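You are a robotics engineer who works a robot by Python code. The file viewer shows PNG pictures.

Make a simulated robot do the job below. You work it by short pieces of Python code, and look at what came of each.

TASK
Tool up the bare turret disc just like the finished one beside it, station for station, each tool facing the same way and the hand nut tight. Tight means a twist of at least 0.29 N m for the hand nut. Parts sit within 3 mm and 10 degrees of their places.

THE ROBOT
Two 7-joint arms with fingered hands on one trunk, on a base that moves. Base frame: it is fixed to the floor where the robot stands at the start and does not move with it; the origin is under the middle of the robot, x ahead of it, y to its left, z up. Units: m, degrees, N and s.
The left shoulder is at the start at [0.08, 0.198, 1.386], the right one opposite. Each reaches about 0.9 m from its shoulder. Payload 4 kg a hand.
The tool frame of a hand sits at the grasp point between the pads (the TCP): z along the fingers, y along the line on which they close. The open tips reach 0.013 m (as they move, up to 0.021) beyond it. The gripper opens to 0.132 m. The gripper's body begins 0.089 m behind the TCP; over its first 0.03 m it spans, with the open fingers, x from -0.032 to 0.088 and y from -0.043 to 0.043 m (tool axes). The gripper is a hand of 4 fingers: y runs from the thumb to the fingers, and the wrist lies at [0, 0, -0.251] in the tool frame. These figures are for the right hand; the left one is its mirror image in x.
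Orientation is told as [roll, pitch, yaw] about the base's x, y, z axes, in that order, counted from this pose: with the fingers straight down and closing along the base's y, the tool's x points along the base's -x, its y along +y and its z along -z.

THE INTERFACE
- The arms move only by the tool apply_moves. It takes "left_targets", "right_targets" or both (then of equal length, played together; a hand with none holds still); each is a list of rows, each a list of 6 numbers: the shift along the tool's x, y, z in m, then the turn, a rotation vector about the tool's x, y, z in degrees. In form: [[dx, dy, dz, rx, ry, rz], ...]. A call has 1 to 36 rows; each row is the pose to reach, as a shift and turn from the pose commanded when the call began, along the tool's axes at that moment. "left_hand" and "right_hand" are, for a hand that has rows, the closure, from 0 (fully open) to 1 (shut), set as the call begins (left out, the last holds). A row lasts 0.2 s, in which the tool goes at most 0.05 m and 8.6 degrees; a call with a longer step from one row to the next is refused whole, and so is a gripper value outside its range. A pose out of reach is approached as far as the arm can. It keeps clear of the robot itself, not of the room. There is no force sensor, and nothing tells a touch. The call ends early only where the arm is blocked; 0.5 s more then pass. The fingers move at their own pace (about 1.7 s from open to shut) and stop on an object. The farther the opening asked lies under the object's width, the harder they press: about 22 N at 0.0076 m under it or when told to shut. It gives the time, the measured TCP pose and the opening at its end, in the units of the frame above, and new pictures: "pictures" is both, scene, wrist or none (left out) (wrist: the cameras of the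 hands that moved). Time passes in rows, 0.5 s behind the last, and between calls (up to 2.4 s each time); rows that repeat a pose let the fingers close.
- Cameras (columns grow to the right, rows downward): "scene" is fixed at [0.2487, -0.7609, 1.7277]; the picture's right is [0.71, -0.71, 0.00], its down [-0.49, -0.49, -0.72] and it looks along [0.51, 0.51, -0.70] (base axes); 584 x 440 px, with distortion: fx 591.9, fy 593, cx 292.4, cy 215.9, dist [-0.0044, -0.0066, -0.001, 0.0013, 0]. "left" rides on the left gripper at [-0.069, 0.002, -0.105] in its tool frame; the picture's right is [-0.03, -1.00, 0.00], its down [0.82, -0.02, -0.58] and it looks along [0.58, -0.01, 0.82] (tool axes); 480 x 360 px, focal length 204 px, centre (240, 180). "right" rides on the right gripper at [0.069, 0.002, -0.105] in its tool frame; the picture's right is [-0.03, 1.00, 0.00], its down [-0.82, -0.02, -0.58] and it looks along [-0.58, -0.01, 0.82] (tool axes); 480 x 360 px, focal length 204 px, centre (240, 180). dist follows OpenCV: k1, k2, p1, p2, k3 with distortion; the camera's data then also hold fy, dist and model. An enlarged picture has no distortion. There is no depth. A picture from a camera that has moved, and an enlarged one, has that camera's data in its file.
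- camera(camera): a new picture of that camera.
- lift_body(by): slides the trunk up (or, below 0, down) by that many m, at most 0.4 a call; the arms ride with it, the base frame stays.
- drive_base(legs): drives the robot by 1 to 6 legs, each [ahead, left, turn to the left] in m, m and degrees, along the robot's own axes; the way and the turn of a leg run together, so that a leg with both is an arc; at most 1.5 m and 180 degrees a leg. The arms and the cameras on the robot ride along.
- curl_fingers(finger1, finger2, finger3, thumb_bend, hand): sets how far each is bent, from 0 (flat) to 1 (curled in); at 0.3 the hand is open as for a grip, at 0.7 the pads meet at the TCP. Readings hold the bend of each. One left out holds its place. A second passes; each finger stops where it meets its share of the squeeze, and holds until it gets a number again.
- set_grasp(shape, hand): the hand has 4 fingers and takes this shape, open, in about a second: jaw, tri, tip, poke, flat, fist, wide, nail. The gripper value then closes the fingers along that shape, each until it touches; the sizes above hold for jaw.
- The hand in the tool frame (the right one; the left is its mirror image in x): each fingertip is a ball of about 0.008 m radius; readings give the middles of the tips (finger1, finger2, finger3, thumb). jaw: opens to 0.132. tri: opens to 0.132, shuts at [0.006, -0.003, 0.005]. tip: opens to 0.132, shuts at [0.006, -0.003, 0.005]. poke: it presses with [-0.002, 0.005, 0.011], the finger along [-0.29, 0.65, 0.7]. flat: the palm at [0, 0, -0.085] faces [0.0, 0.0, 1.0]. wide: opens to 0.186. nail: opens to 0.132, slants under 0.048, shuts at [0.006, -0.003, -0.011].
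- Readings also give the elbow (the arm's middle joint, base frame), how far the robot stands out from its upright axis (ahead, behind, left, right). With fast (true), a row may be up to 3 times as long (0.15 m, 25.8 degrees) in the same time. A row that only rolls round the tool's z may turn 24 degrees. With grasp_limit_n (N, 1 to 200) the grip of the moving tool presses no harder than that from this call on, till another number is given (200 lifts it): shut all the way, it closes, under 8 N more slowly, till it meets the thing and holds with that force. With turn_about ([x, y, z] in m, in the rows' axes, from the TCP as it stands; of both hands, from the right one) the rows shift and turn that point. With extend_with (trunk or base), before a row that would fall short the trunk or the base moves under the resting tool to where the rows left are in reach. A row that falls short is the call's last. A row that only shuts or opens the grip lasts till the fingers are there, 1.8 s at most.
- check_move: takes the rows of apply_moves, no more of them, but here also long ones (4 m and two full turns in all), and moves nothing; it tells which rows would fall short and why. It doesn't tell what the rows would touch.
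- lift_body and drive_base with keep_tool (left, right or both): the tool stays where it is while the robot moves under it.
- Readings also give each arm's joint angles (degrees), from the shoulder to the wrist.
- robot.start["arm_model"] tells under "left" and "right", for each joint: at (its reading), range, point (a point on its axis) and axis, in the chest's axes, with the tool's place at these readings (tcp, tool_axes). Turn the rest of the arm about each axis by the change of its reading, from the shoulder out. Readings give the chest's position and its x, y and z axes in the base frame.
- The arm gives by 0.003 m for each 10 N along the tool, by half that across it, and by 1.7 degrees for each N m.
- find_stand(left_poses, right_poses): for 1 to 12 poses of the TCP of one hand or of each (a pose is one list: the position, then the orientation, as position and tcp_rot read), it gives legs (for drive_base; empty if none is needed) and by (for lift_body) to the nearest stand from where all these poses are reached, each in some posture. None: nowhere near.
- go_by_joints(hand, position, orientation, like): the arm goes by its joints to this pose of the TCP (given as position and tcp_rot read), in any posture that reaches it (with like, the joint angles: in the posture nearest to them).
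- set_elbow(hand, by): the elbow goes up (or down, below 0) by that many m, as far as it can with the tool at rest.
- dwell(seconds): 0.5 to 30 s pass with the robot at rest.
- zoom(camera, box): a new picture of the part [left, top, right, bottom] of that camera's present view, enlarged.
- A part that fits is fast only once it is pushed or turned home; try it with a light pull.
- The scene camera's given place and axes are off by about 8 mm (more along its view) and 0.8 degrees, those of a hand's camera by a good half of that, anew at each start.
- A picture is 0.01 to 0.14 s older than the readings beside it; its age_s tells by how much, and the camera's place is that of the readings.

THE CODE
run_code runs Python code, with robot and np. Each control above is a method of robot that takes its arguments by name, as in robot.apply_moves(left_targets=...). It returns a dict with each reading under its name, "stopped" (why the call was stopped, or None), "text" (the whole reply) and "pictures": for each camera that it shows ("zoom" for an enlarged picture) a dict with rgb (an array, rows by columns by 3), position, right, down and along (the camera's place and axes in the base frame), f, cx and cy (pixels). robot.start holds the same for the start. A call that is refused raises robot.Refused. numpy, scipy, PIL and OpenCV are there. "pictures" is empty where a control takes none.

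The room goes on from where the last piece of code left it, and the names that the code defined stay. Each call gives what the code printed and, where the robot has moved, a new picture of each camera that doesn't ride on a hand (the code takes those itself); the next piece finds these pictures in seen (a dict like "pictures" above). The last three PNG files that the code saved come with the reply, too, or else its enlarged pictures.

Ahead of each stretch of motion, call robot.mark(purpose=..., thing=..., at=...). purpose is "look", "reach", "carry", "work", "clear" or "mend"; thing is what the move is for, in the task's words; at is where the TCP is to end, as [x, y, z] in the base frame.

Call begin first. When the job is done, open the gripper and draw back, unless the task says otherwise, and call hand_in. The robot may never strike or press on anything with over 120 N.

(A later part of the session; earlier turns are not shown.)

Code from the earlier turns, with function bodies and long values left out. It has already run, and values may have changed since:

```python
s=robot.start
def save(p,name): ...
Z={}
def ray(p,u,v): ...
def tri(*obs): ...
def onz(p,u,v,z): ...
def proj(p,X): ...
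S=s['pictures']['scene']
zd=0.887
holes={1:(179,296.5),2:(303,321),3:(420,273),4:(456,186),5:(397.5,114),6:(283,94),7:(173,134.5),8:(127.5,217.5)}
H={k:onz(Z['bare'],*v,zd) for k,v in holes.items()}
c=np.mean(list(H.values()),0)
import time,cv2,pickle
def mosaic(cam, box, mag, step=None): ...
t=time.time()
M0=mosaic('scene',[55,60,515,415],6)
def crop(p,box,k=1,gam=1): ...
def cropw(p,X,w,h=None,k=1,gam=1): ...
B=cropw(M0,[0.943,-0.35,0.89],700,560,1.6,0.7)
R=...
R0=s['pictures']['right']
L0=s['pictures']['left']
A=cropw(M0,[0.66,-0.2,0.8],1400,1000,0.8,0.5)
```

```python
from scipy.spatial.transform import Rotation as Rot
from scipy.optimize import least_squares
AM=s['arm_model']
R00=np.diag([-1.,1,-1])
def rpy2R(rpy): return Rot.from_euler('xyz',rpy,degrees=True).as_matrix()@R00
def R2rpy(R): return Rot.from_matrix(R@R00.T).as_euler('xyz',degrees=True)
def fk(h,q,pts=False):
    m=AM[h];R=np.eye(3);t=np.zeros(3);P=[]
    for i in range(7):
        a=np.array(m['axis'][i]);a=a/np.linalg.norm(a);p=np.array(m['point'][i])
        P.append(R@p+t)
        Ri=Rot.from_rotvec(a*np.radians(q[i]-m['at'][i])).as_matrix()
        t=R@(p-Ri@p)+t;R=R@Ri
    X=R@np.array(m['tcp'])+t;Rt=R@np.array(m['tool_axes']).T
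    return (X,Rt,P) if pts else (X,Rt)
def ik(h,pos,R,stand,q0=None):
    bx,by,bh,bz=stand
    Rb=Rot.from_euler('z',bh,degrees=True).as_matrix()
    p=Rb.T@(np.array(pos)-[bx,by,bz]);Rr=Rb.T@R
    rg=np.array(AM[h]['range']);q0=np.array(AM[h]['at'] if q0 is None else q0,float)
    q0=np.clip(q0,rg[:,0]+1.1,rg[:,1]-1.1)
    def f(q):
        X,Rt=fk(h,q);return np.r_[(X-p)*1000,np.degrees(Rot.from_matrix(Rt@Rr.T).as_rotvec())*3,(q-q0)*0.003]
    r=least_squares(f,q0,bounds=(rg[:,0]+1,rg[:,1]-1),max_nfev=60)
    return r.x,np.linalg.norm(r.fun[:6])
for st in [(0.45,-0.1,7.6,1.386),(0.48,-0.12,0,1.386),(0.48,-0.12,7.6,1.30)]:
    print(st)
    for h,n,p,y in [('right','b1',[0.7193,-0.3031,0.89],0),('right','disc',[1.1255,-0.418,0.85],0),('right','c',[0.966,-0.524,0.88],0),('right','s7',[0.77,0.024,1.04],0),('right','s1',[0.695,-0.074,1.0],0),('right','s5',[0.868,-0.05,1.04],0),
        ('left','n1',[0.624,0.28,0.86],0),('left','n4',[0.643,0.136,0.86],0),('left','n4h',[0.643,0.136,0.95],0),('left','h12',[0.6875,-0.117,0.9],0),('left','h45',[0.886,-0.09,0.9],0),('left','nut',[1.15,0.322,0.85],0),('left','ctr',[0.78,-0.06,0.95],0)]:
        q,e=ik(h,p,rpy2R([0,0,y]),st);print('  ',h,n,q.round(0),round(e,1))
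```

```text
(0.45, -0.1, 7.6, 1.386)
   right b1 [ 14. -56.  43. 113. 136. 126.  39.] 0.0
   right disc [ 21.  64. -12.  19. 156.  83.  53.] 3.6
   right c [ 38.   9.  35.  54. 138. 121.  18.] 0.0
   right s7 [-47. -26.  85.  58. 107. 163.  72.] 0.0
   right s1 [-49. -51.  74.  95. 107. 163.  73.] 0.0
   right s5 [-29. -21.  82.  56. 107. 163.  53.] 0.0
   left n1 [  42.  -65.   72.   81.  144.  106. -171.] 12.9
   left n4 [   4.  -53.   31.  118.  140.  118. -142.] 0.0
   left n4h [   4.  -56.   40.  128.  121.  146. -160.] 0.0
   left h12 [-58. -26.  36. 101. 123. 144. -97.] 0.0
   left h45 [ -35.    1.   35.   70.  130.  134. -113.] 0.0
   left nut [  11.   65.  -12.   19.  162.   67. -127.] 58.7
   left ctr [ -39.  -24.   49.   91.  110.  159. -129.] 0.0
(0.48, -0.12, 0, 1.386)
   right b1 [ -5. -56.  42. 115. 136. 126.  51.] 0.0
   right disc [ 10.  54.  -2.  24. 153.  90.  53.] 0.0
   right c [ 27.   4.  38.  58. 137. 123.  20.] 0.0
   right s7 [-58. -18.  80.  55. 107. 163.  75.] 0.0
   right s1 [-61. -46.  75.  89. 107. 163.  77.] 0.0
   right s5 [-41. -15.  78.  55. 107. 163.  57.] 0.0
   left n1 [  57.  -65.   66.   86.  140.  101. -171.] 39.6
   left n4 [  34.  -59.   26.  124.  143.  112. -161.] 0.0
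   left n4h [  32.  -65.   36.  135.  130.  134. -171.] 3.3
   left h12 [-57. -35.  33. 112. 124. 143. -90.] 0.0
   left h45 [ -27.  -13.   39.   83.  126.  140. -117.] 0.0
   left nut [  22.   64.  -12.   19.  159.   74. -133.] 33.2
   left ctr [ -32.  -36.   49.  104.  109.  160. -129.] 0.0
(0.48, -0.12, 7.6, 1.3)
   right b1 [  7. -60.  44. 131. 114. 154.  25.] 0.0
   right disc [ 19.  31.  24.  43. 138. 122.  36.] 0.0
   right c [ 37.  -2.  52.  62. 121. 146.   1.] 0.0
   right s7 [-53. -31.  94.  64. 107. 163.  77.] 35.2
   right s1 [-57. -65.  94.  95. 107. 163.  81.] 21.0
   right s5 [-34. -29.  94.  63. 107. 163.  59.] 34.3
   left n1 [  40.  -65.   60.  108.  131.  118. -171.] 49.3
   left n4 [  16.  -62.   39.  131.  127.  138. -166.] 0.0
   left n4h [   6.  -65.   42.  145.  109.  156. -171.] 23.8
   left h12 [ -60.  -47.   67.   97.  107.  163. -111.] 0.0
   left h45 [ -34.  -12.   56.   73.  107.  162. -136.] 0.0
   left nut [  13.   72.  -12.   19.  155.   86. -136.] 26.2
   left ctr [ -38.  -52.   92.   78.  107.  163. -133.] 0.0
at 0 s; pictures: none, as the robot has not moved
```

```python
robot.mark(purpose='reach',thing='coolant nozzle',at=[0.643,0.136,0.90])
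r=robot.set_grasp(shape='tri',hand='left')
print(r['text'])
a=robot.camera(camera='left')['pictures']['left']
save(crop(a,[0,0,480,360],2,0.7),'a.png')
```

```text
time: 0.9
left_position: [0.4573, 0.0412, 0.9877]
left_tcp_rot: [0.1, 0.1, 0.1]
left_finger_gap: 0.132
left_shape: tri
left_bend: [0.3, 0.3, 0.3, 0.3]
left_fingertips: [[-0.0176, 0.0741, 0.0047], [0.0182, 0.0745, 0.0049], [0.0181, -0.0736, 0.0044], [-0.018, -0.0745, 0.0046]]
left_joint angles: [-22.5, -9.3, 56.0, 70.6, 108.3, 161.2, -139.2]
left_elbow: [0.1885, 0.1529, 1.1324]
right_position: [0.3581, -0.2859, 0.9872]
right_tcp_rot: [0.1, 0.1, 0.1]
right_finger_gap: 0.1317
right_shape: jaw
right_bend: [0.3, 0.3, 0.3, 0.3]
right_fingertips: [[0.0185, 0.0744, 0.0048], [-0.0185, 0.0738, 0.0056], [-0.0182, -0.0744, 0.0039], [0.018, -0.0741, 0.0054]]
right_joint angles: [17.8, -41.9, 71.8, 87.0, 109.6, 159.8, 1.8]
right_elbow: [0.0828, -0.1981, 1.1329]
trunk travel left (down, up): [-0.795, 0.045]
robot x, y, heading: [-0.002, 0.0001, -0.2]
stands out: [0.552, 0.275, 0.286, 0.37]
chest position: [0.0008, -0.0006, 1.386]
chest axes: [[1.0, 0.0, -0.0014], [0.0, 1.0, 0.0005], [0.0014, -0.0005, 1.0]]
at 1 s; pictures: scene, a.png
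```

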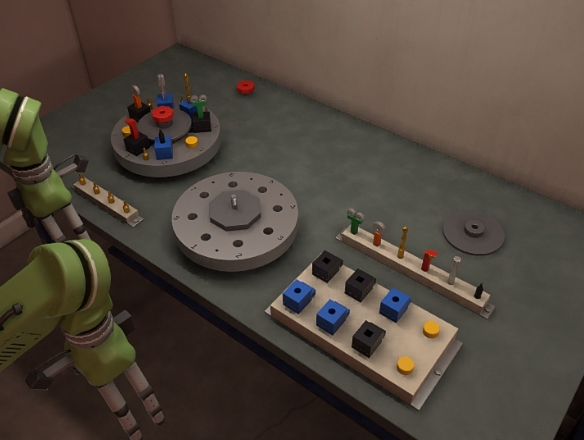

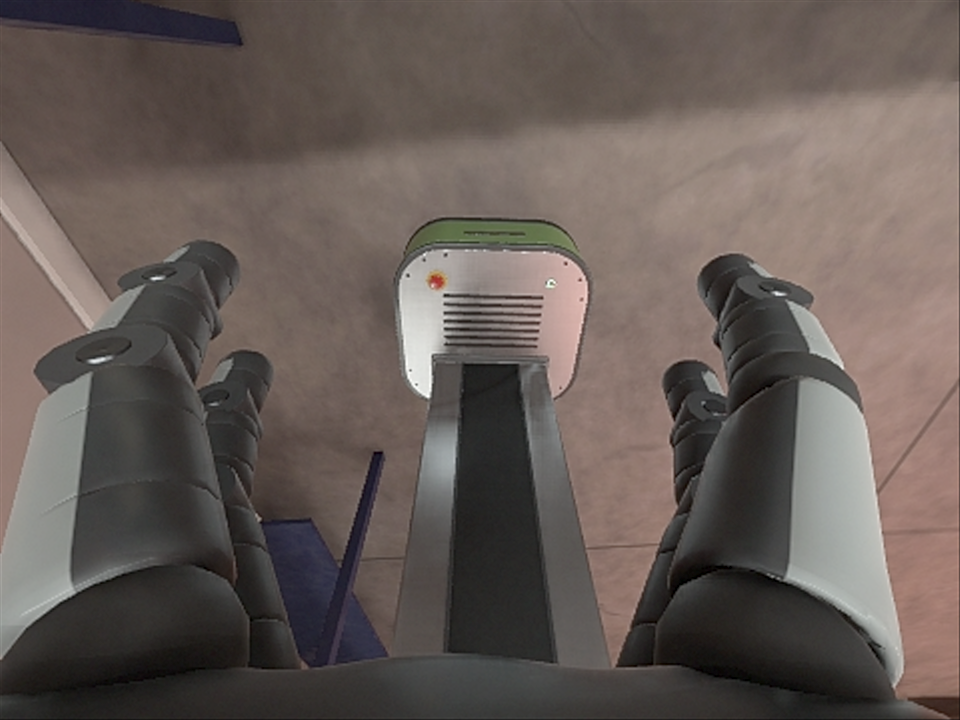

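```python
for st in [(0.40,-0.07,7.6,1.386),(0.41,-0.10,0,1.386)]:
    print(st)
    for h,n,p,y in [('right','b1',[0.7193,-0.3031,0.89],0),('right','p1',[0.838,-0.51,0.87],0),('right','disc',[1.1255,-0.418,0.85],0),('right','c',[0.966,-0.524,0.88],0),('right','s7',[0.77,0.024,1.03],0),('right','s1',[0.695,-0.074,1.0],0),('right','s5',[0.868,-0.05,1.03],0),
        ('left','n1',[0.624,0.28,0.86],97),('left','n4',[0.643,0.136,0.86],97),('left','n4h',[0.643,0.136,0.95],97),('left','h12',[0.6875,-0.117,0.9],97),('left','h45',[0.886,-0.09,0.9],97),('left','park',[0.60,0.33,1.0],97),('left','ctr',[0.78,-0.06,0.95],97)]:
        q,e=ik(h,p,rpy2R([0,0,y]),st,q0=None if h=='right' else [0,-30,50,90,120,140,-40]);X,Rt,P=fk(h,q,True);print('  ',h,n,q.round(0),round(e,1),'elbow',(P[3]+[st[0],st[1],st[3]]).round(2))
# nozzle size
A=cropw(M0,[0.6365,0.1844,0.862],420,300,2.8,0.7);save(A,'a.png');NZ=A
```

```text
(0.4, -0.07, 7.6, 1.386)
   right b1 [ 20. -47.  47. 103. 133. 131.  30.] 0.0 elbow [ 0.4  -0.24  1.1 ]
   right p1 [ 45.  -5.  42.  63. 137. 124.  10.] 0.0 elbow [ 0.56 -0.35  1.11]
   right disc [ 22.  64. -12.  19. 160.  73.  55.] 34.9 elbow [ 0.76 -0.38  1.24]
   right c [ 38.  27.  23.  42. 143. 112.  23.] 0.0 elbow [ 0.66 -0.41  1.16]
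   right s7 [-39. -22.  79.  60. 107. 163.  63.] 0.0 elbow [ 0.56 -0.21  1.17]
   right s1 [-36. -49.  75.  92. 107. 163.  60.] 0.0 elbow [ 0.46 -0.28  1.14]
   right s5 [-22. -11.  72.  57. 107. 163.  46.] 0.0 elbow [ 0.6  -0.22  1.17]
   left n1 [ 32. -45.  45.  99. 137. 123. -75.] 0.0 elbow [0.41 0.08 1.1 ]
   left n4 [ -8. -48.  38. 108. 138. 122. -35.] 0.0 elbow [0.36 0.14 1.1 ]
   left n4h [ -8. -56.  55. 112. 122. 145. -51.] 0.0 elbow [0.37 0.14 1.12]
   left h12 [-55. -17.  39.  87. 125. 141.  -1.] 0.0 elbow [0.51 0.09 1.08]
   left h45 [-35.  15.  28.  59. 135. 127. -10.] 0.0 elbow [0.63 0.02 1.13]
   left park [  45.  -63.   85.   90.  120.  148. -105.] 0.0 elbow [0.44 0.09 1.17]
   left ctr [-39. -13.  50.  78. 117. 152. -25.] 0.0 elbow [0.55 0.07 1.11]
(0.41, -0.1, 0, 1.386)
   right b1 [  2. -44.  46. 102. 132. 132.  40.] 0.0 elbow [ 0.42 -0.29  1.1 ]
   right p1 [ 31.  -8.  43.  65. 136. 125.  15.] 0.0 elbow [ 0.58 -0.35  1.1 ]
   right disc [ 11.  64. -12.  19. 160.  72.  59.] 38.2 elbow [ 0.79 -0.35  1.24]
   right c [ 25.  25.  24.  43. 143. 113.  27.] 0.0 elbow [ 0.69 -0.39  1.15]
   right s7 [-49.  -8.  69.  57. 107. 163.  65.] 0.0 elbow [ 0.58 -0.19  1.17]
   right s1 [-47. -40.  75.  83. 107. 163.  64.] 0.0 elbow [ 0.5  -0.28  1.14]
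   right s5 [-33.   0.  61.  56. 107. 163.  50.] 0.0 elbow [ 0.63 -0.21  1.17]
   left n1 [ 53. -44.  44.  99. 137. 123. -89.] 0.0 elbow [0.44 0.03 1.1 ]
   left n4 [ 14. -54.  38. 112. 140. 118. -47.] 0.0 elbow [0.34 0.06 1.12]
   left n4h [ 14. -60.  50. 120. 124. 142. -62.] 0.0 elbow [0.35 0.07 1.13]
   left h12 [-47. -28.  40.  97. 125. 142.  -1.] 0.0 elbow [0.48 0.1  1.08]
   left h45 [-25.   2.  35.  68. 131. 133. -17.] 0.0 elbow [0.61 0.04 1.11]
   left park [  64.  -58.   84.   88.  118.  150. -119.] 0.0 elbow [0.47 0.07 1.16]
   left ctr [-28. -26.  55.  85. 116. 153. -29.] 0.0 elbow [0.52 0.08 1.11]
at 1 s; pictures: a.png
```

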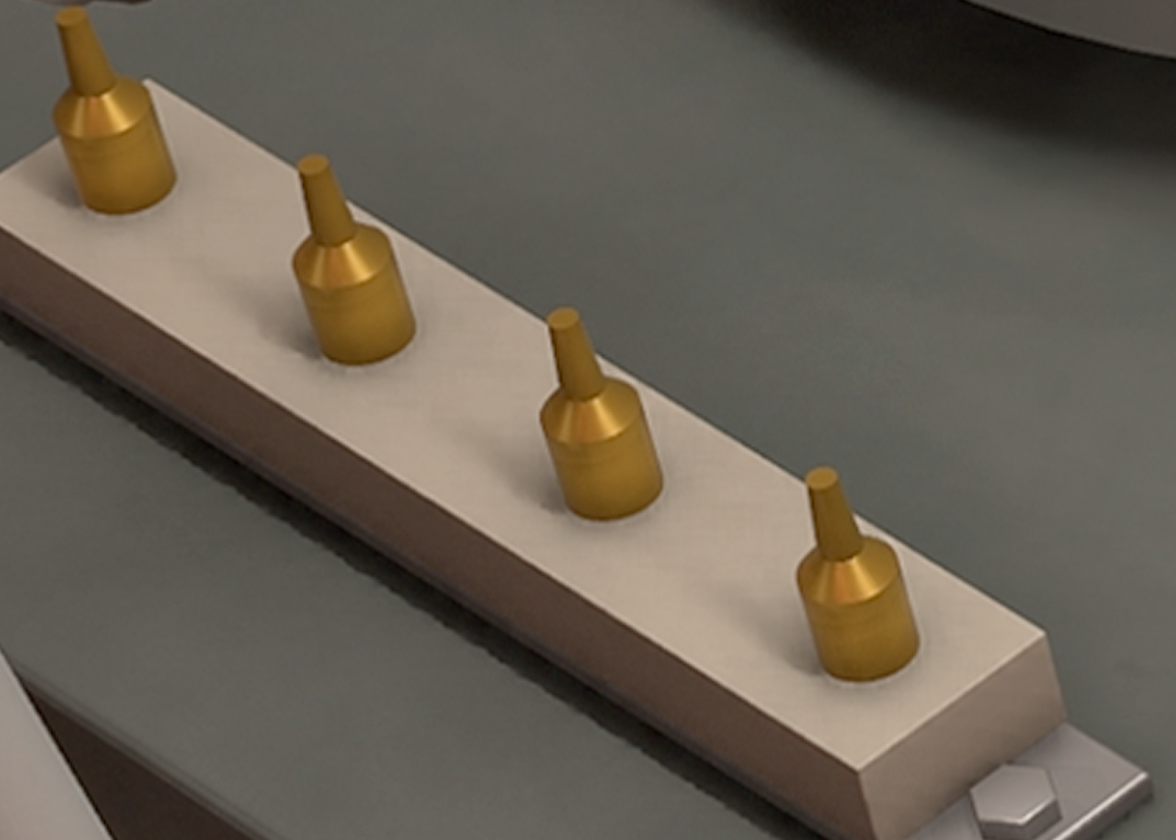

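```python
robot.mark(purpose='reach',thing='coolant nozzles and turret (drive up to the bench)',at=[0.848,0.031,0.987])
r=robot.drive_base(legs=[[0.3945,-0.0964,7.6]])
print(r['text'])
last=r
V={}
for h in ('left','right'):
    V[h+'1']=robot.camera(camera=h)['pictures'][h]
save(crop(V['left1'],[0,0,480,360],2,0.7),'a.png');save(crop(V['right1'],[0,0,480,360],2,0.7),'b.png')
```

```text
time: 3.9
left_position: [0.8437, 0.037, 0.9877]
left_tcp_rot: [-0.1, -0.1, 8.2]
left_finger_gap: 0.132
left_shape: tri
left_bend: [0.3, 0.3, 0.3, 0.3]
left_fingertips: [[-0.0176, 0.0741, 0.0047], [0.0182, 0.0745, 0.0049], [0.0181, -0.0736, 0.0044], [-0.018, -0.0745, 0.0046]]
left_joint angles: [-22.6, -9.6, 56.2, 70.8, 108.2, 161.3, -139.2]
left_elbow: [0.5678, 0.1081, 1.1299]
right_position: [0.7921, -0.3024, 0.988]
right_tcp_rot: [0.0, 0.0, 8.2]
right_finger_gap: 0.1317
right_shape: jaw
right_bend: [0.3, 0.3, 0.3, 0.3]
right_fingertips: [[0.0185, 0.0744, 0.0048], [-0.0185, 0.0738, 0.0056], [-0.0182, -0.0744, 0.0039], [0.018, -0.0741, 0.0054]]
right_joint angles: [17.9, -42.1, 71.9, 87.2, 109.7, 159.7, 1.8]
right_elbow: [0.5101, -0.2568, 1.1346]
trunk travel left (down, up): [-0.795, 0.045]
robot x, y, heading: [0.4, -0.067, 8.4]
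stands out: [0.549, 0.275, 0.286, 0.37]
chest position: [0.3994, -0.0699, 1.3844]
chest axes: [[0.9896, 0.1436, 0.0004], [-0.1436, 0.9896, 0.0001], [-0.0004, -0.0001, 1.0]]
at 4 s; pictures: scene, a.png, b.png
```

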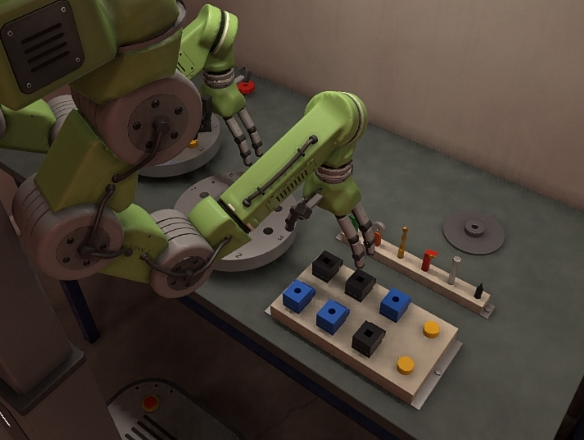

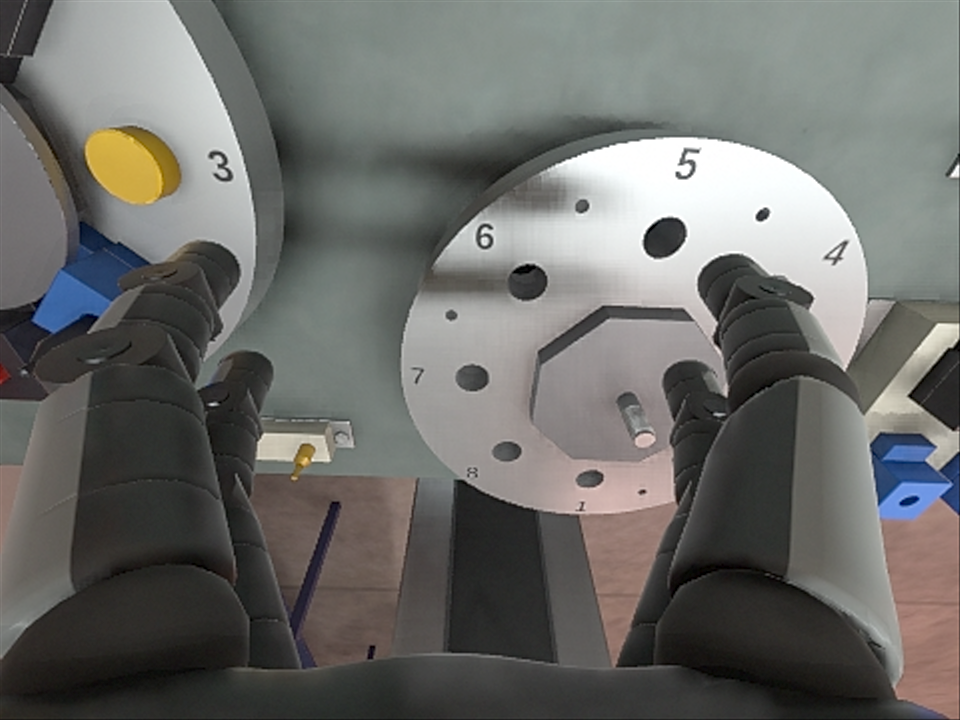

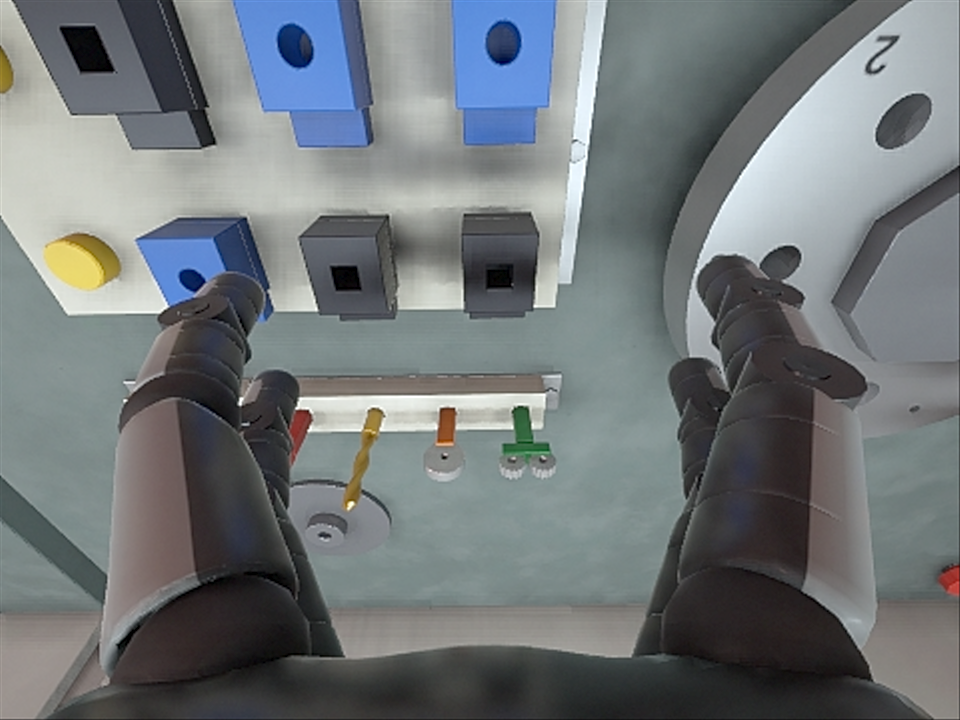

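```python
def snap(h,box=(0,0,480,360),mag=3):
    rd=last
    p=mosaic(h,list(box),mag)
    p['cam']=h
    return p
t=time.time()
V['L1']=snap('left',(0,20,480,280),3)
V['R1']=snap('right',(0,0,480,310),3)
print(time.time()-t)
M0['cam']='scene';V['S']=M0
V['L1']['rd']=last;V['R1']['rd']=last
save(crop(V['L1'],[0,0,1440,780],1,0.9),'a.png');save(crop(V['R1'],[0,0,1440,930],1,0.8),'b.png')
for k in ('L1','R1'): print({a:b for a,b in V[k].items() if a not in('rgb','rd')})
r=robot.camera(camera='left');print(r.keys())
```

```text
22.659295082092285
{'position': array([0.9116, 0.0489, 1.0913]), 'right': array([ 0.1681, -0.9857, -0.0018]), 'down': array([-0.804 , -0.1382,  0.5783]), 'along': array([-0.5703, -0.0958, -0.8158]), 'f': 610.5, 'cx': 720.0, 'cy': 480.0, 'cam': 'left'}
{'position': array([ 0.7246, -0.31  ,  1.0937]), 'right': array([-0.1189,  0.9929,  0.0003]), 'down': array([0.8113, 0.097 , 0.5765]), 'along': array([ 0.5723,  0.0687, -0.8171]), 'f': 610.5, 'cx': 720.0, 'cy': 540.0, 'cam': 'right'}
dict_keys(['stopped', 'text', 'taken', 'pictures'])
at 4 s; pictures: a.png, b.png
```

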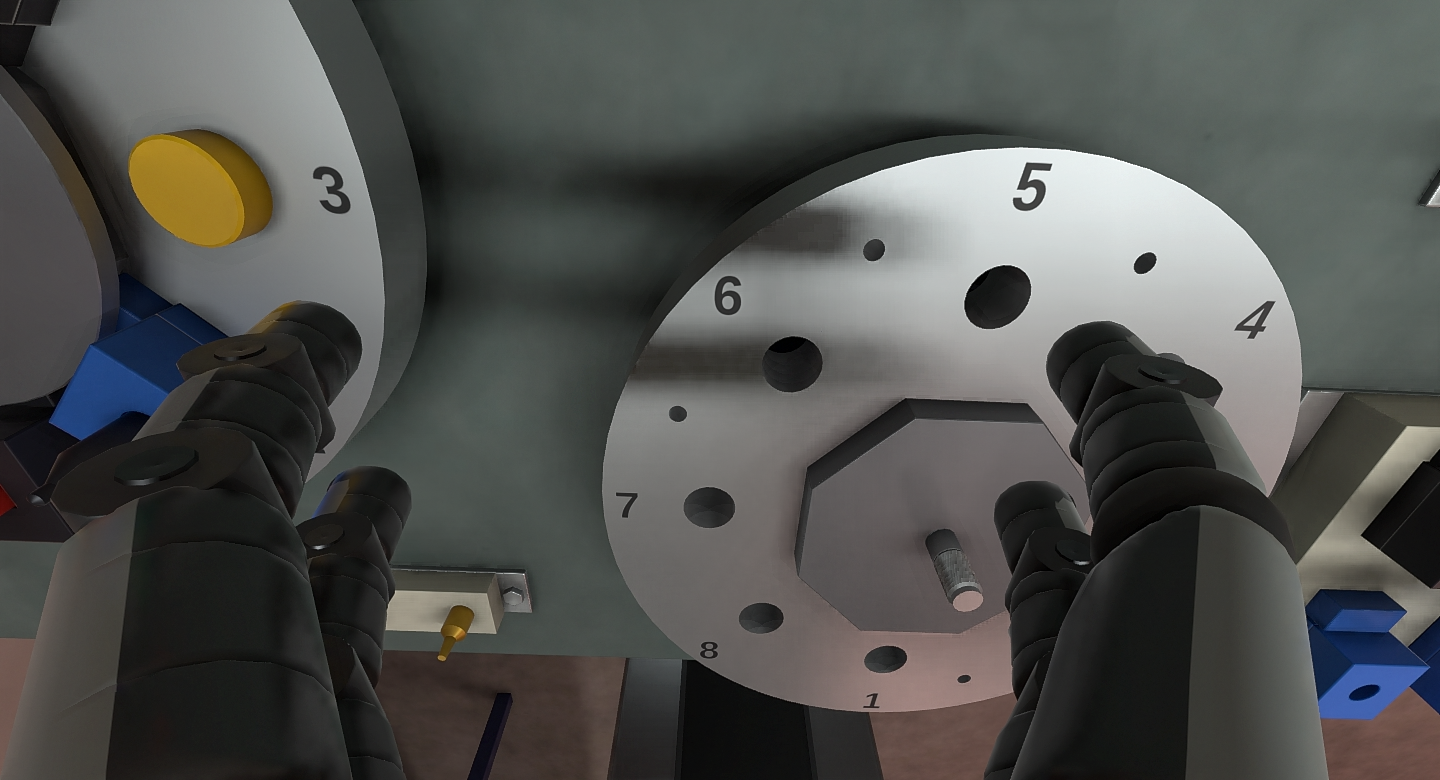

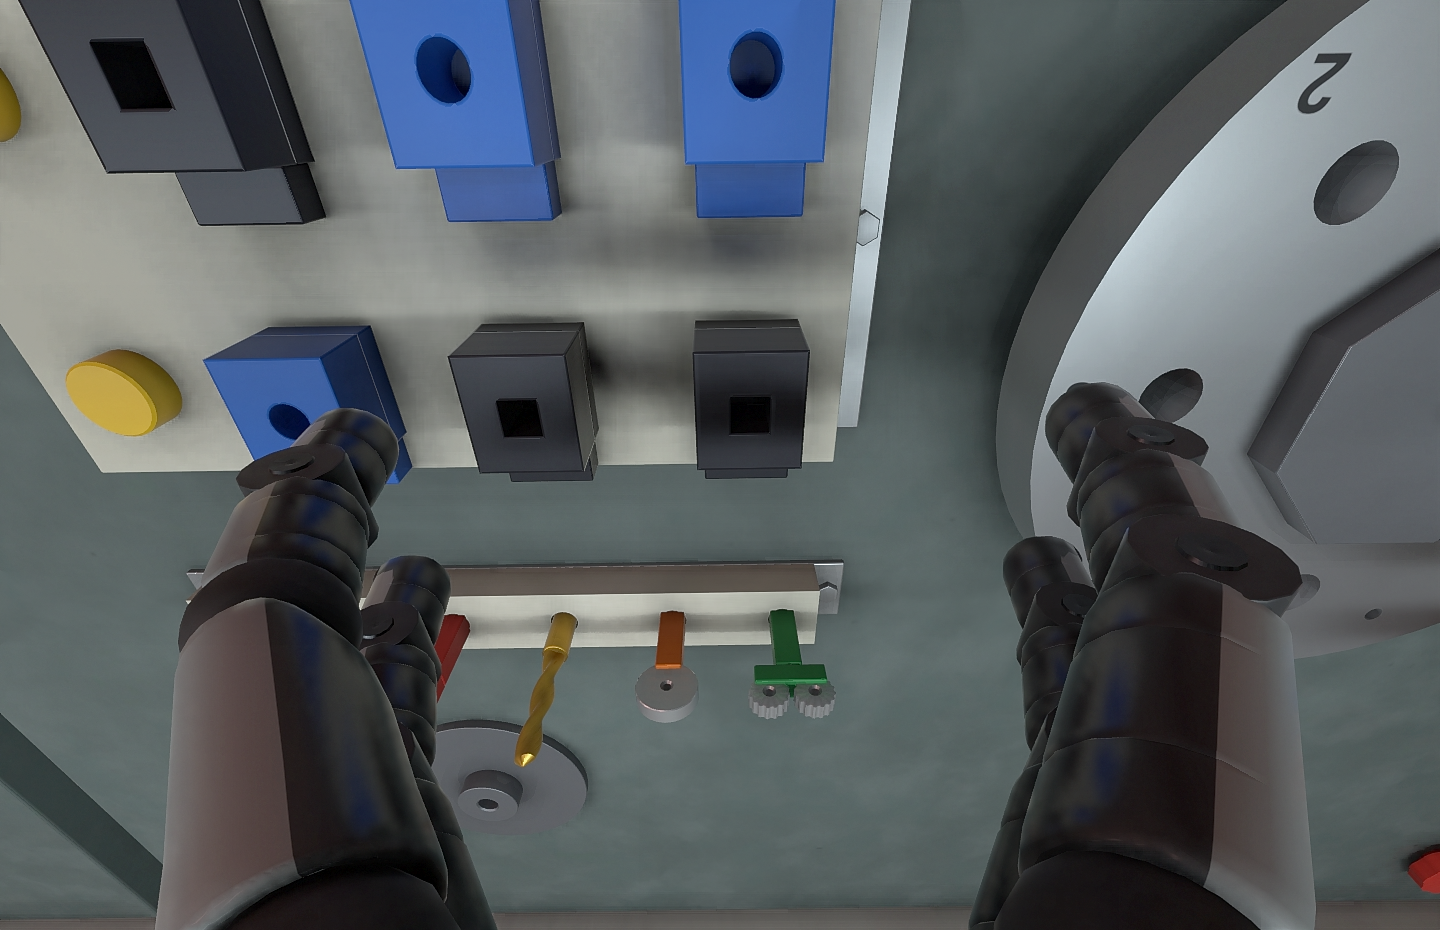

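```python
lib=r'''
import numpy as np, cv2
from scipy.ndimage import map_coordinates, gaussian_filter1d
from scipy.optimize import least_squares
def samp(p,P):
    uv=proj(p,P.reshape(-1,3));im=p['rgb']
    out=np.stack([map_coordinates(im[...,c],[uv[:,1]-0.5,uv[:,0]-0.5],order=1,mode='nearest',output=np.float32) for c in range(3)],-1)
    return np.sqrt(out.reshape(P.shape)+2)
def edgefind(p,B,N,w,n=41,sign=0):
    t=np.linspace(-w,w,n);P=B[:,None,:]+t[None,:,None]*N[:,None,:]
    I=samp(p,P);G=gaussian_filter1d(I,1.5,axis=1,order=1,mode='nearest')
    g=np.linalg.norm(G,axis=2) if sign==0 else np.maximum(sign*G.sum(2),0)
    k=np.clip(g[:,1:-1].argmax(1)+1,1,n-2);i=np.arange(len(k))
    a,b,c=g[i,k-1],g[i,k],g[i,k+1];d=np.clip(0.5*(a-c)/np.minimum(a-2*b+c,-1e-9),-1,1)
    return t[k]+d*(t[1]-t[0]),b
def circ(p,X,r,w=None,fixr=False,arc=(0,360),sign=0):
    X=np.array(X,float);w=w or 0.35*r
    a=np.radians(np.linspace(arc[0],arc[1],90,endpoint=False));N=np.stack([np.cos(a),np.sin(a),0*a],1)
    for ww in (w,w*0.6,min(w*0.4,0.001)):
        t,g=edgefind(p,X+r*N,N,ww,sign=sign);wt=np.sqrt(np.minimum(g/np.median(g),1))
        f=lambda x:wt*(t-N[:,:2]@x[:2]-(0 if fixr else x[2]))
        o=least_squares(lambda x:np.r_[f(x),x[2]*1e-3]*1e3,[0,0,0],loss='cauchy',f_scale=ww*1e3*0.12)
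        X=X+[o.x[0],o.x[1],0];r=r+(0 if fixr else o.x[2]);res=np.median(np.abs(f(o.x)))
    return X,r,res
def rect(p,X,yaw,a,b,w=0.002,sides=(0,1,2,3),fix=False,sign=0):
    X=np.array(X,float)
    for ww in (w,w*0.6,min(w*0.4,0.001)):
        e1=np.array([np.cos(np.radians(yaw)),np.sin(np.radians(yaw)),0]);e2=np.array([-e1[1],e1[0],0])
        B=[];N=[];J=[]
        for k,(n,tv,h,l) in enumerate([(e1,e2,a,b),(e2,-e1,b,a),(-e1,-e2,a,b),(-e2,e1,b,a)]):
            if k not in sides: continue
            for t in np.linspace(-0.85,0.85,24)*l:
                B.append(X+n*h+tv*t);N.append(n);J.append([n[0],n[1],-t/0.02,(k%2==0)*(not fix),(k%2==1)*(not fix)])
        B,N,J=np.array(B),np.array(N),np.array(J,float)
        t,g=edgefind(p,B,N,ww,sign=sign);wt=np.sqrt(np.minimum(g/np.median(g),1))
        f=lambda x:wt*(t-J@x)
        o=least_squares(lambda x:np.r_[f(x),x*1e-2]*1e3,np.zeros(5),loss='cauchy',f_scale=ww*1e3*0.12)
        X=X+[o.x[0],o.x[1],0];yaw+=np.degrees(o.x[2]/0.02);a+=o.x[3];b+=o.x[4];res=np.median(np.abs(f(o.x)))
    return X,yaw,a,b,res
def draw(p,curves,col=(0,255,0)):
    im=p['rgb'].copy()
    for c in curves:
        uv=proj(p,np.array(c,float).reshape(-1,3))-0.5
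        if len(uv)==1: cv2.drawMarker(im,tuple(int(round(x)) for x in uv[0]),col,cv2.MARKER_CROSS,9,1)
        else: cv2.polylines(im,[(uv*16).astype(np.int32)],False,col,1,cv2.LINE_AA,4)
    o=dict(p);o['rgb']=im;return o
def ring(X,r,n=49):
    a=np.linspace(0,2*np.pi,n);return np.array(X)+r*np.stack([np.cos(a),np.sin(a),0*a],1)
def box2(X,yaw,a,b):
    e1=np.array([np.cos(np.radians(yaw)),np.sin(np.radians(yaw)),0]);e2=np.array([-e1[1],e1[0],0])
    return np.array([np.array(X)+i*a*e1+j*b*e2 for i,j in[(1,1),(-1,1),(-1,-1),(1,-1),(1,1)]])
def crop(p,box,k=1,gam=1):
    x0,y0,x1,y1=[int(v) for v in box]
    Mx=np.array([[k,0,-k*x0+(k-1)/2],[0,k,-k*y0+(k-1)/2]],float)
    im=cv2.warpAffine(p['rgb'],Mx,(int((x1-x0)*k),int((y1-y0)*k)),flags=cv2.INTER_CUBIC)
    if gam!=1: im=(255*(im/255.)**gam).astype(np.uint8)
    o=dict(p);o.update(rgb=im,f=p['f']*k,cx=(p['cx']-x0)*k,cy=(p['cy']-y0)*k);return o
'''
exec(lib)
OBS={}
def addc(vn,name,u,v,z,r,**k):
    p=V[vn];X,rr,res=circ(p,onz(p,u,v,z),r,**k);uv=proj(p,X);OBS[vn,name]=uv
    print(vn,name,uv.round(1),X,round(rr*1e3,2),round(res*1e3,3))
def addr(vn,name,u,v,z,a,b,yaw=7.6,**k):
    p=V[vn];X,yaw,a,b,res=rect(p,onz(p,u,v,z),yaw,a,b,**k);uv=proj(p,X);OBS[vn,name]=uv
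    print(vn,name,uv.round(1),X,round(yaw,2),round(a*1e3,2),round(b*1e3,2),round(res*1e3,3))
for k,v in H.items(): addc('S','h%d'%k,*proj(M0,v),zd,0.01)
for n,v in zip(('n12','n45','n56','n67'),[(222,348),(470,132.5),(355,72.5),(208,86)]): addc('S',n,*proj(M0,onz(Z['bare'],*v,zd)),zd,0.0032)
for n,v in dict(h5=(998,297),h6=(792,364),h7=(709,507),h8=(761,618),h1=(885,659)).items(): addc('L1',n,*v,zd,0.01)
for n,v in dict(n45=(1145,263),n56=(874,250),n67=(678,414),n12=(964,679)).items(): addc('L1',n,*v,zd,0.0032)
addc('L1','b1',1364,692,0.902,0.0062)
addc('R1','h2',1357,181,zd,0.01);addc('R1','n45',1373,614,zd,0.0032)
addc('R1','b1',756,65,0.902,0.0062);addc('R1','b2',444,69,0.902,0.0062);addc('R1','b3',289,422,0.902,0.0062)
addr('R1','k1',750,415,0.902,0.0062,0.0062);addr('R1','k2',520,418,0.902,0.0062,0.0062);addr('R1','k3',133,75,0.902,0.0062,0.0062)
for n,v in dict(b1=(116.5,144.5),b2=(205,198),b3=(371.5,167)).items(): addc('S',n,*proj(M0,onz(Z['tray'],*v,0.902)),0.902,0.0062)
for n,v in dict(k1=(190,66),k2=(280,114),k3=(300,255)).items(): addr('S',n,*proj(M0,onz(Z['tray'],*v,0.902)),0.902,0.0062,0.0062)
V['R0a']=dict(Z['r0a'],cam='right');V['R0b']=dict(Z['r0b'],cam='right')
addc('R0a','b1',325.5,216,0.902,0.0062);addc('R0a','b2',188.5,227,0.902,0.0062);addc('R0a','b3',107.5,302,0.902,0.0062);addc('R0b','h3',144,268.5,zd,0.01)
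```

```text
S h1 [ 903.7 1062.5] [ 0.6948 -0.074   0.887 ] 10.03 0.045
S h2 [1097.3 1100.6] [ 0.7283 -0.1316  0.887 ] 10.05 0.05
S h3 [1279.2 1025.8] [ 0.793  -0.1486  0.887 ] 10.03 0.059
S h4 [1335.1  890.6] [ 0.851 -0.115  0.887] 10.04 0.049
S h5 [1244.1  778.3] [ 0.8683 -0.0506  0.887 ] 10.03 0.053
S h6 [1065.9  746.9] [0.8346 0.0069 0.887 ] 10.02 0.051
S h7 [894.4 810.2] [0.7699 0.0239 0.887 ] 10.03 0.055
S h8 [823.  938.8] [ 0.712  -0.0095  0.887 ] 10.03 0.05
S n12 [ 970.8 1142. ] [ 0.6877 -0.1166  0.887 ] 3.06 0.079
S n45 [1357.3  806.8] [ 0.8862 -0.0898  0.887 ] 3.08 0.09
S n56 [1178.  714.] [ 0.8752 -0.0082  0.887 ] 3.12 0.063
S n67 [948.7 734.3] [0.8093 0.0418 0.887 ] 3.05 0.091
L1 h5 [997.6 298.3] [ 0.859 -0.055  0.887] 10.82 0.045
L1 h6 [792.2 365.3] [0.8233 0.0077 0.887 ] 10.83 0.072
L1 h7 [709.3 508.1] [0.7536 0.0269 0.887 ] 10.87 0.073
L1 h8 [761.2 618.6] [ 0.6903 -0.0089  0.887 ] 10.88 0.09
L1 h1 [885.5 659.7] [ 0.6708 -0.0788  0.887 ] 10.84 0.082
L1 n45 [1145.   263.5] [ 0.878  -0.0976  0.887 ] 3.33 0.057
L1 n56 [874.1 250.2] [ 0.8671 -0.0089  0.887 ] 3.42 0.039
L1 n67 [677.9 414. ] [0.7965 0.0459 0.887 ] 3.38 0.054
L1 n12 [964.4 678.9] [ 0.6628 -0.1252  0.887 ] 3.26 0.106
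L1 b1 [1364.3  692.9] [ 0.7047 -0.3151  0.902 ] 6.39 0.157
R1 h2 [1355.7  184.2] [ 0.7203 -0.1224  0.887 ] 10.72 0.051
R1 n45 [1373.4  614.4] [0.8752 0.0065 0.887 ] 3.24 0.117
R1 b1 [756.1  65.8] [ 0.7148 -0.3021  0.902 ] 6.53 0.029
R1 b2 [443.8  70.8] [ 0.725  -0.3792  0.902 ] 6.56 0.033
R1 b3 [289.7 422.3] [ 0.8278 -0.4442  0.902 ] 6.44 0.092
R1 k1 [750.4 415.3] [ 0.8068 -0.2898  0.902 ] 7.17 6.38 6.44 0.023
R1 k2 [519.9 418.8] [ 0.8172 -0.3668  0.902 ] 8.88 6.4 6.53 0.081
R1 k3 [131.2  74.3] [ 0.735  -0.4568  0.902 ] 8.07 6.93 6.61 0.048
S b1 [1455.3 1382.7] [ 0.7193 -0.303   0.902 ] 6.11 0.053
S b2 [1660.6 1506.4] [ 0.729  -0.3759  0.902 ] 6.12 0.052
S b3 [2043.6 1434.4] [ 0.8268 -0.4374  0.902 ] 6.13 0.046
S k1 [1628.9 1202.2] [ 0.8076 -0.2912  0.902 ] 7.47 6.22 6.12 0.041
S k2 [1830.1 1314.7] [ 0.8173 -0.3643  0.902 ] 7.66 6.24 6.17 0.04
S k3 [1880.5 1637.8] [ 0.7389 -0.4491  0.902 ] 7.47 6.34 6.21 0.04
R0a b1 [325.8 216.5] [ 0.7235 -0.2987  0.902 ] 6.05 0.178
R0a b2 [188.4 227.5] [ 0.7344 -0.3745  0.902 ] 6.14 0.144
R0a b3 [108.7 302.6] [ 0.8355 -0.4385  0.902 ] 5.88 0.314
R0b h3 [144.1 268.6] [ 0.8064 -0.1401  0.887 ] 10.25 0.154
at 4 s; pictures: none, as the robot has not moved
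```

```python
OBS['R1','n56']=OBS.pop(('R1','n45'))
def camR(p):
    R=np.array([p['right'],p['down'],p['along']],float).T;U,_,Vt=np.linalg.svd(R);return U@Vt
MOUNT={}
for h in('left','right'):
    p=s['pictures'][h];Rt=rpy2R(s[h+'_tcp_rot']);MOUNT[h]=(Rt.T@camR(p),Rt.T@(p['position']-np.array(s[h+'_position'])));print(h,MOUNT[h])
def toolpose(p):
    Rm,tm=MOUNT[p['cam']];Rt=camR(p)@Rm.T;return np.array(p['position'])-Rt@tm,Rt
for k in('L1','R1'): X,R=toolpose(V[k]);print(k,X,R2rpy(R))
lib2=r'''
def corr(p,c,e=None):
    R=camR(p);t=np.array(p['position'],float)
    t2=t+R@c[:3];R2=R@Rot.from_rotvec(c[3:6]).as_matrix()
    if e is not None:
        X,_=toolpose(p);Re=Rot.from_rotvec(e[3:]).as_matrix();t2=X+e[:3]+Re@(t2-X);R2=Re@R2
    o=dict(p);o.update(position=t2,right=R2[:,0],down=R2[:,1],along=R2[:,2]);return o
NANG=dict(n12=22.5,n45=157.5,n56=202.5,n67=247.5)
def tpoint(T,n):
    if n=='ctr': return np.array(T[:3])
    if n[0]=='h': a=T[3]+np.radians(45*(int(n[1])-1));r=T[4]
    else: a=T[3]+np.radians(NANG[n]);r=T[5]
    return np.array([T[0]+r*np.cos(a),T[1]+r*np.sin(a),T[2]])
def istur(n): return n in NANG or (n[0]=='h' and n[1:].isdigit())
GROUP={'b1':'hold','b2':'hold','b3':'hold','k1':'hold','k2':'hold','k3':'hold','z1':'noz','z2':'noz','z3':'noz','z4':'noz','p1':'plug','p2':'plug'}
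def BA(verbose=True,sp=0.0004,sr=0.1):
    global CAL,PT,TUR,VE
    names=sorted({n for _,n in OBS if not istur(n)});views=sorted({v for v,_ in OBS})
    pose={};keyof={}
    for v in views:
        if V[v]['cam']!='scene': keyof[v]=pose.setdefault((V[v]['cam'],tuple(np.round(V[v]['position'],4))),len(pose))
    cams=['scene','left','right'];P0=[]
    for n in names:
        if n in PT: P0.append(PT[n])
        else:
            ob=[(corr(V[v],CAL[V[v]['cam']]),*OBS[v,m]) for v,m in OBS if m==n]
            P0.append(tri(*ob)[0] if len(ob)>1 else onz(*ob[0],0.9))
    P0=np.array(P0);nP=len(names)
    x0=np.r_[np.concatenate([CAL[c] for c in cams]),TUR,P0.ravel(),np.zeros(6*len(pose))]
    sc=np.r_[[0.006,0.006,0.012],[np.radians(0.7)]*3,([0.004]*3+[np.radians(0.45)]*3)*2]
    keys=list(OBS)
    def f(x,det=False):
        T=x[18:24];P=dict(zip(names,x[24:24+3*nP].reshape(-1,3)));E=x[24+3*nP:].reshape(-1,6)
        C={v:corr(V[v],x[6*cams.index(V[v]['cam']):][:6],E[keyof[v]] if v in keyof else None) for v in views}
        r=[]
        for v,n in keys:
            X=tpoint(T,n) if istur(n) else P[n];d=np.linalg.norm(X-C[v]['position'])
            r.append((proj(C[v],X)-OBS[v,n])/V[v]['f']*d/(SIG.get((v,n),1)*(0.00008+0.00015*d)))
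        if det: return r,C
        g=[]
        for G in set(GROUP.values()):
            zz=np.array([P[n][2] for n in names if GROUP.get(n)==G])
            if len(zz)>1: g+=list((zz-zz.mean())/0.0001)
        for a,b in VERT:
            if (a in P or a=='ctr') and b in P: g+=list(((T[:3] if a=='ctr' else P[a])-P[b])[:2]/0.0001)
        return np.r_[np.concatenate(r),x[:18]/sc,(E/np.r_[[sp]*3,[np.radians(sr)]*3]).ravel(),g,(x[24:24+3*nP]-P0.ravel())/0.05]
    o=least_squares(f,x0,x_scale=0.001,loss='soft_l1',f_scale=2)
    x=o.x;CAL={c:x[6*i:6*i+6] for i,c in enumerate(cams)};TUR=x[18:24];PT=dict(zip(names,x[24:24+3*nP].reshape(-1,3)))
    E=x[24+3*nP:].reshape(-1,6);VE={v:E[keyof[v]] for v in keyof}
    sd=np.sqrt(np.diag(np.linalg.inv(o.jac.T@o.jac)))
    r,C=f(x,True)
    if verbose:
        k=np.r_[[1e3]*3,[57.3]*3]
        for i,c in enumerate(cams): print(c,(CAL[c]*k).round(2),'+-',(sd[6*i:6*i+6]*k).round(2))
        print('turret',TUR[:3],np.degrees(TUR[3]).round(2),TUR[4:],'+-',(sd[18:21]*1e3).round(2))
        for i,n in enumerate(names): print(' ',n,PT[n],(sd[24+3*i:27+3*i]*1e3).round(2))
        if verbose>1:
            for v in VE: print(' ',v,(VE[v]*k).round(2))
        print('rms',np.sqrt(np.mean(np.square(r))).round(2),'bad',[(k,q.round(1)) for k,q in zip(keys,r) if np.abs(q).max()>2.5])
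def cv_(v):
    p=V[v] if isinstance(v,str) else v
    return corr(p,CAL[p['cam']],VE.get(v) if isinstance(v,str) else None)
'''
exec(lib2)
CAL={c:np.zeros(6) for c in('scene','left','right')};PT={};TUR=np.array([0.776,-0.07,0.899,np.radians(187.7),0.086,0.107]);SIG={};VERT=[];VE={}
for n in('b1','b2','b3'): SIG['R0a',n]=3
SIG['R0b','h3']=3;SIG['L1','b1']=2
BA(2)
```

```text
left (array([[-0.0234,  0.8165,  0.5768],
       [-0.9997, -0.0198, -0.0125],
       [ 0.0012, -0.577 ,  0.8168]]), array([-0.0698,  0.0011, -0.1041]))
right (array([[-0.0268, -0.8167, -0.5765],
       [ 0.9996, -0.0222, -0.015 ],
       [-0.0005, -0.5767,  0.817 ]]), array([ 0.0686,  0.0018, -0.1046]))
L1 [0.8425 0.0377 0.9873] [0.03   0.0942 8.341 ]
R1 [ 0.7927 -0.3019  0.9891] [-0.0149  0.0147  8.3652]
scene [ -3.23  -6.75 -19.62  -0.04   0.01   0.46] +- [3.51 3.06 4.36 0.08 0.12 0.11]
left [ 2.12 -1.78  1.04  0.27 -0.02 -0.08] +- [2.63 2.73 2.64 0.11 0.14 0.15]
right [ 0.71 -0.16  1.46 -0.33  0.07  0.59] +- [2.83 2.67 2.84 0.09 0.1  0.12]
turret [ 0.7774 -0.0607  0.8982] 187.15 [0.088 0.109] +- [2.56 2.64 2.8 ]
  b1 [ 0.7167 -0.3     0.9072] [2.71 2.85 2.8 ]
  b2 [ 0.726  -0.3743  0.9072] [2.77 2.94 2.8 ]
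  b3 [ 0.8244 -0.4375  0.9072] [2.84 3.05 2.8 ]
  k1 [ 0.8058 -0.2888  0.9072] [2.7  2.85 2.8 ]
  k2 [ 0.8151 -0.3632  0.9072] [2.76 2.95 2.8 ]
  k3 [ 0.735  -0.4487  0.9072] [2.84 3.05 2.8 ]
  L1 [ 0.01 -0.02 -0.02  0.01 -0.01  0.  ]
  R0a [ 0.02 -0.09  0.1  -0.01 -0.03 -0.02]
  R0b [ 0.02 -0.09  0.1  -0.01 -0.03 -0.02]
  R1 [-0.03  0.09 -0.11  0.02  0.01  0.01]
rms 0.26 bad []
at 4 s; pictures: none, as the robot has not moved
```

```python
def orth(R):
    U,_,Vt=np.linalg.svd(R);return U@Vt
Rr=orth(np.array([[-0.0251,0.9997,0],[-0.8166,-0.0205,-0.5768],[-0.5766,-0.0145,0.8169]]).T)
Rl=orth(np.array([[-0.0251,-0.9997,0],[0.8166,-0.0205,-0.5768],[0.5766,-0.0145,0.8169]]).T)
MOUNT={'right':(Rr,np.array([0.069,0.002,-0.105])),'left':(Rl,np.array([-0.069,0.002,-0.105]))}
lib3=r'''
LOG=[]
def pose(h):
    p=robot.camera(camera=h)['pictures'][h];p['cam']=h;return toolpose(p)
def asR(o): 
    o=np.array(o,float)
    return rpy2R([0,0,float(o)]) if o.ndim==0 else (rpy2R(o) if o.ndim==1 else o)
def plan(X0,R0,wps,smooth=1.6):
    # wps: (pos, yaw or rpy, m per row); yaw is unwrapped from the start's
    e0=R2rpy(R0);Q=[np.r_[X0,e0]];T=[0.]
    for w in wps:
        e=np.array(w[1],float);e=np.array([0,0,float(e)]) if e.ndim==0 else e
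        Q.append(np.r_[w[0],e])
    Q=np.array(Q);Q[0,5]+=360*np.round((Q[1,5]-Q[0,5])/360)
    for i,w in enumerate(wps):
        v=w[2] if len(w)>2 else 0.045;om=w[3] if len(w)>3 else 8.2
        T.append(T[-1]+max(np.linalg.norm(Q[i+1,:3]-Q[i,:3])/v,np.linalg.norm(Q[i+1,3:]-Q[i,3:])/om,0.3))
    n=int(np.ceil(T[-1]+smooth));T=np.array(T)*(n-smooth)/T[-1]
    out=[]
    for k in range(1,n+1):
        ts=np.linspace(k-smooth,k,17);out.append([np.interp(ts,T,Q[:,j]).mean() for j in range(6)])
    return np.array(out)
def rows_of(X0,R0,Q):
    return [[float(x) for x in np.r_[R0.T@(q[:3]-X0),np.degrees(Rot.from_matrix(R0.T@rpy2R(q[3:])).as_rotvec())]] for q in Q]
def show(h,r):
    X,R=pose(h);LOG.append((h,X,R,r[h+'_position'],r[h+'_tcp_rot']))
    print('t',r['time'],h,X,R2rpy(R).round(2),'read',r[h+'_position'],'gap',r[h+'_finger_gap'],'stopped',r['stopped'])
    print('   tips',r[h+'_fingertips'],'q',r[h+'_joint angles'])
    return X,R
def go(h,wps,grip=None,check=True,dry=False,hold=0,pre=0,smooth=1.6,**kw):
    global last
    X0,R0=pose(h);Q=plan(X0,R0,wps,smooth)
    if hold: Q=np.vstack([Q]+[Q[-1:]]*hold)
    if pre: Q=np.vstack([np.r_[X0,R2rpy(R0)][None]]*pre+[Q])
    assert len(Q)<=36,len(Q)
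    rows=rows_of(X0,R0,Q)
    if check or dry:
        c=robot.check_move(**{h+'_targets':rows})
        if dry: print(len(Q),'rows',c['text']);return Q
        if 'short' in c['text'] and not okcheck(c): print('NOT MOVED',c['text']);raise RuntimeError('check')
    a={h+'_targets':rows}
    if grip is not None: a[h+'_hand']=float(grip)
    last=robot.apply_moves(**a,**kw)
    X,R=show(h,last);print('   rows',len(Q),'err mm',((X-Q[-1,:3])*1e3).round(2))
    if last['stopped']: print(last['text'])
    return X,R
def snap(name,h,box=(0,0,480,360),mag=3):
    p=mosaic(h,list(box),mag);p['cam']=h;p['rd']=last;V[name]=p;return p
'''
exec(lib3)
BA(False)
Sc=cv_('S');L1=cv_('L1')
def nz(u,v): 
    X=onz(NZ,u,v,0.88);return proj(M0,X)
tips=[nz(71.5,16),nz(313,164),nz(563.5,317),nz(822,476.5)]
print('tip4',tri((Sc,*tips[3]),(L1,441.5,657.5)))
print('rack corner',tri((Sc,*nz(861,771)),(L1,495.5,633)),tri((Sc,*nz(1045,632)),(L1,488,592.5)))
for t_ in tips: print(onz(Sc,*t_,0.888))
Q=go('left',[([0.645,0.137,0.945],97.3)],dry=True)
print(robot.check_move(left_targets=[[0,0,0.01,0,0,0]]))
```

```text
tip4 (array([0.6413, 0.1441, 0.8883]), [0.0, 0.0])
rack corner (array([0.6276, 0.1266, 0.8579]), [0.0004, 0.0004]) (array([0.6589, 0.13  , 0.8579]), [0.0004, 0.0004])
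[0.6225 0.293  0.888 ]
[0.6288 0.2436 0.888 ]
[0.6352 0.1941 0.888 ]
[0.6414 0.1445 0.888 ]
13 rows every row is in reach
left fingertips at the last pose, as now bent (base frame): [[0.571, 0.145, 0.941], [0.575, 0.11, 0.941], [0.722, 0.129, 0.941], [0.717, 0.164, 0.941]]
{'stopped': None, 'text': 'every row is in reach\nleft fingertips at the last pose, as now bent (base frame): [[0.852, 0.113, 0.972], [0.816, 0.108, 0.972], [0.837, -0.039, 0.972], [0.873, -0.033, 0.972]]', 'every row is in reach': '', 'left fingertips at the last pose, as now bent (base frame)': [[0.852, 0.113, 0.972], [0.816, 0.108, 0.972], [0.837, -0.039, 0.972], [0.873, -0.033, 0.972]], 'pictures': {}}
at 4 s; pictures: scene
```

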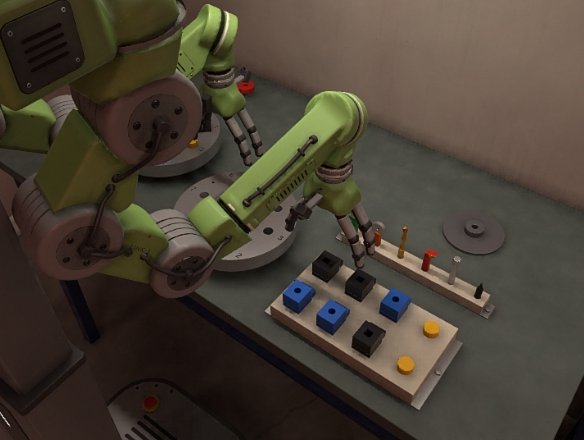

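```python
okcheck=lambda c:'every row is in reach' in c['text']
robot.mark(purpose='reach',thing='coolant nozzle',at=[0.6414,0.1445,0.935])
go('left',[([0.70,0.10,0.985],72),([0.6414,0.1445,0.935],97.2)],grip=0.75)
p=snap('L2','left',(0,60,480,360),3)
save(crop(p,[0,0,1440,900],1,0.8),'a.png')
print(last['text'])
```

```text
t 7.0 left [0.6429 0.1463 0.9334] [-0.    0.14 97.29] read [0.6435, 0.1445, 0.9344] gap 0.0324 stopped None
   tips [[-0.0175, 0.0242, 0.005], [0.0174, 0.0241, 0.0046], [0.0177, -0.0237, 0.0059], [-0.0183, -0.0251, 0.006]] q [-6.1, -47.0, 40.1, 117.4, 123.9, 143.0, -51.0]
   rows 13 err mm [ 1.47  1.76 -1.63]
time: 7.0
left_position: [0.6435, 0.1445, 0.9344]
left_tcp_rot: [0.0, 0.1, 97.4]
left_finger_gap: 0.0324
left_shape: tri
left_bend: [0.6, 0.6, 0.6, 0.6]
left_fingertips: [[-0.0175, 0.0242, 0.005], [0.0174, 0.0241, 0.0046], [0.0177, -0.0237, 0.0059], [-0.0183, -0.0251, 0.006]]
left_joint angles: [-6.1, -47.0, 40.1, 117.4, 123.9, 143.0, -51.0]
left_elbow: [0.3419, 0.136, 1.1125]
right_position: [0.7952, -0.3018, 0.9876]
right_tcp_rot: [0.0, 0.1, 8.2]
right_finger_gap: 0.1317
right_shape: jaw
right_bend: [0.3, 0.3, 0.3, 0.3]
right_fingertips: [[0.0185, 0.0744, 0.0048], [-0.0185, 0.0738, 0.0056], [-0.0182, -0.0744, 0.0039], [0.018, -0.0741, 0.0054]]
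right_joint angles: [17.8, -38.7, 65.5, 90.0, 109.7, 159.7, 1.9]
right_elbow: [0.5092, -0.2537, 1.1301]
left joints allow a turn about the tool's z of: [130.0, -240.0]
trunk travel left (down, up): [-0.795, 0.045]
robot x, y, heading: [0.4002, -0.0669, 8.4]
stands out: [0.406, 0.275, 0.275, 0.37]
chest position: [0.4008, -0.0691, 1.3969]
chest axes: [[0.9896, 0.1436, -0.0007], [-0.1436, 0.9896, 0.0002], [0.0007, -0.0001, 1.0]]
at 7 s; pictures: scene, a.png
```

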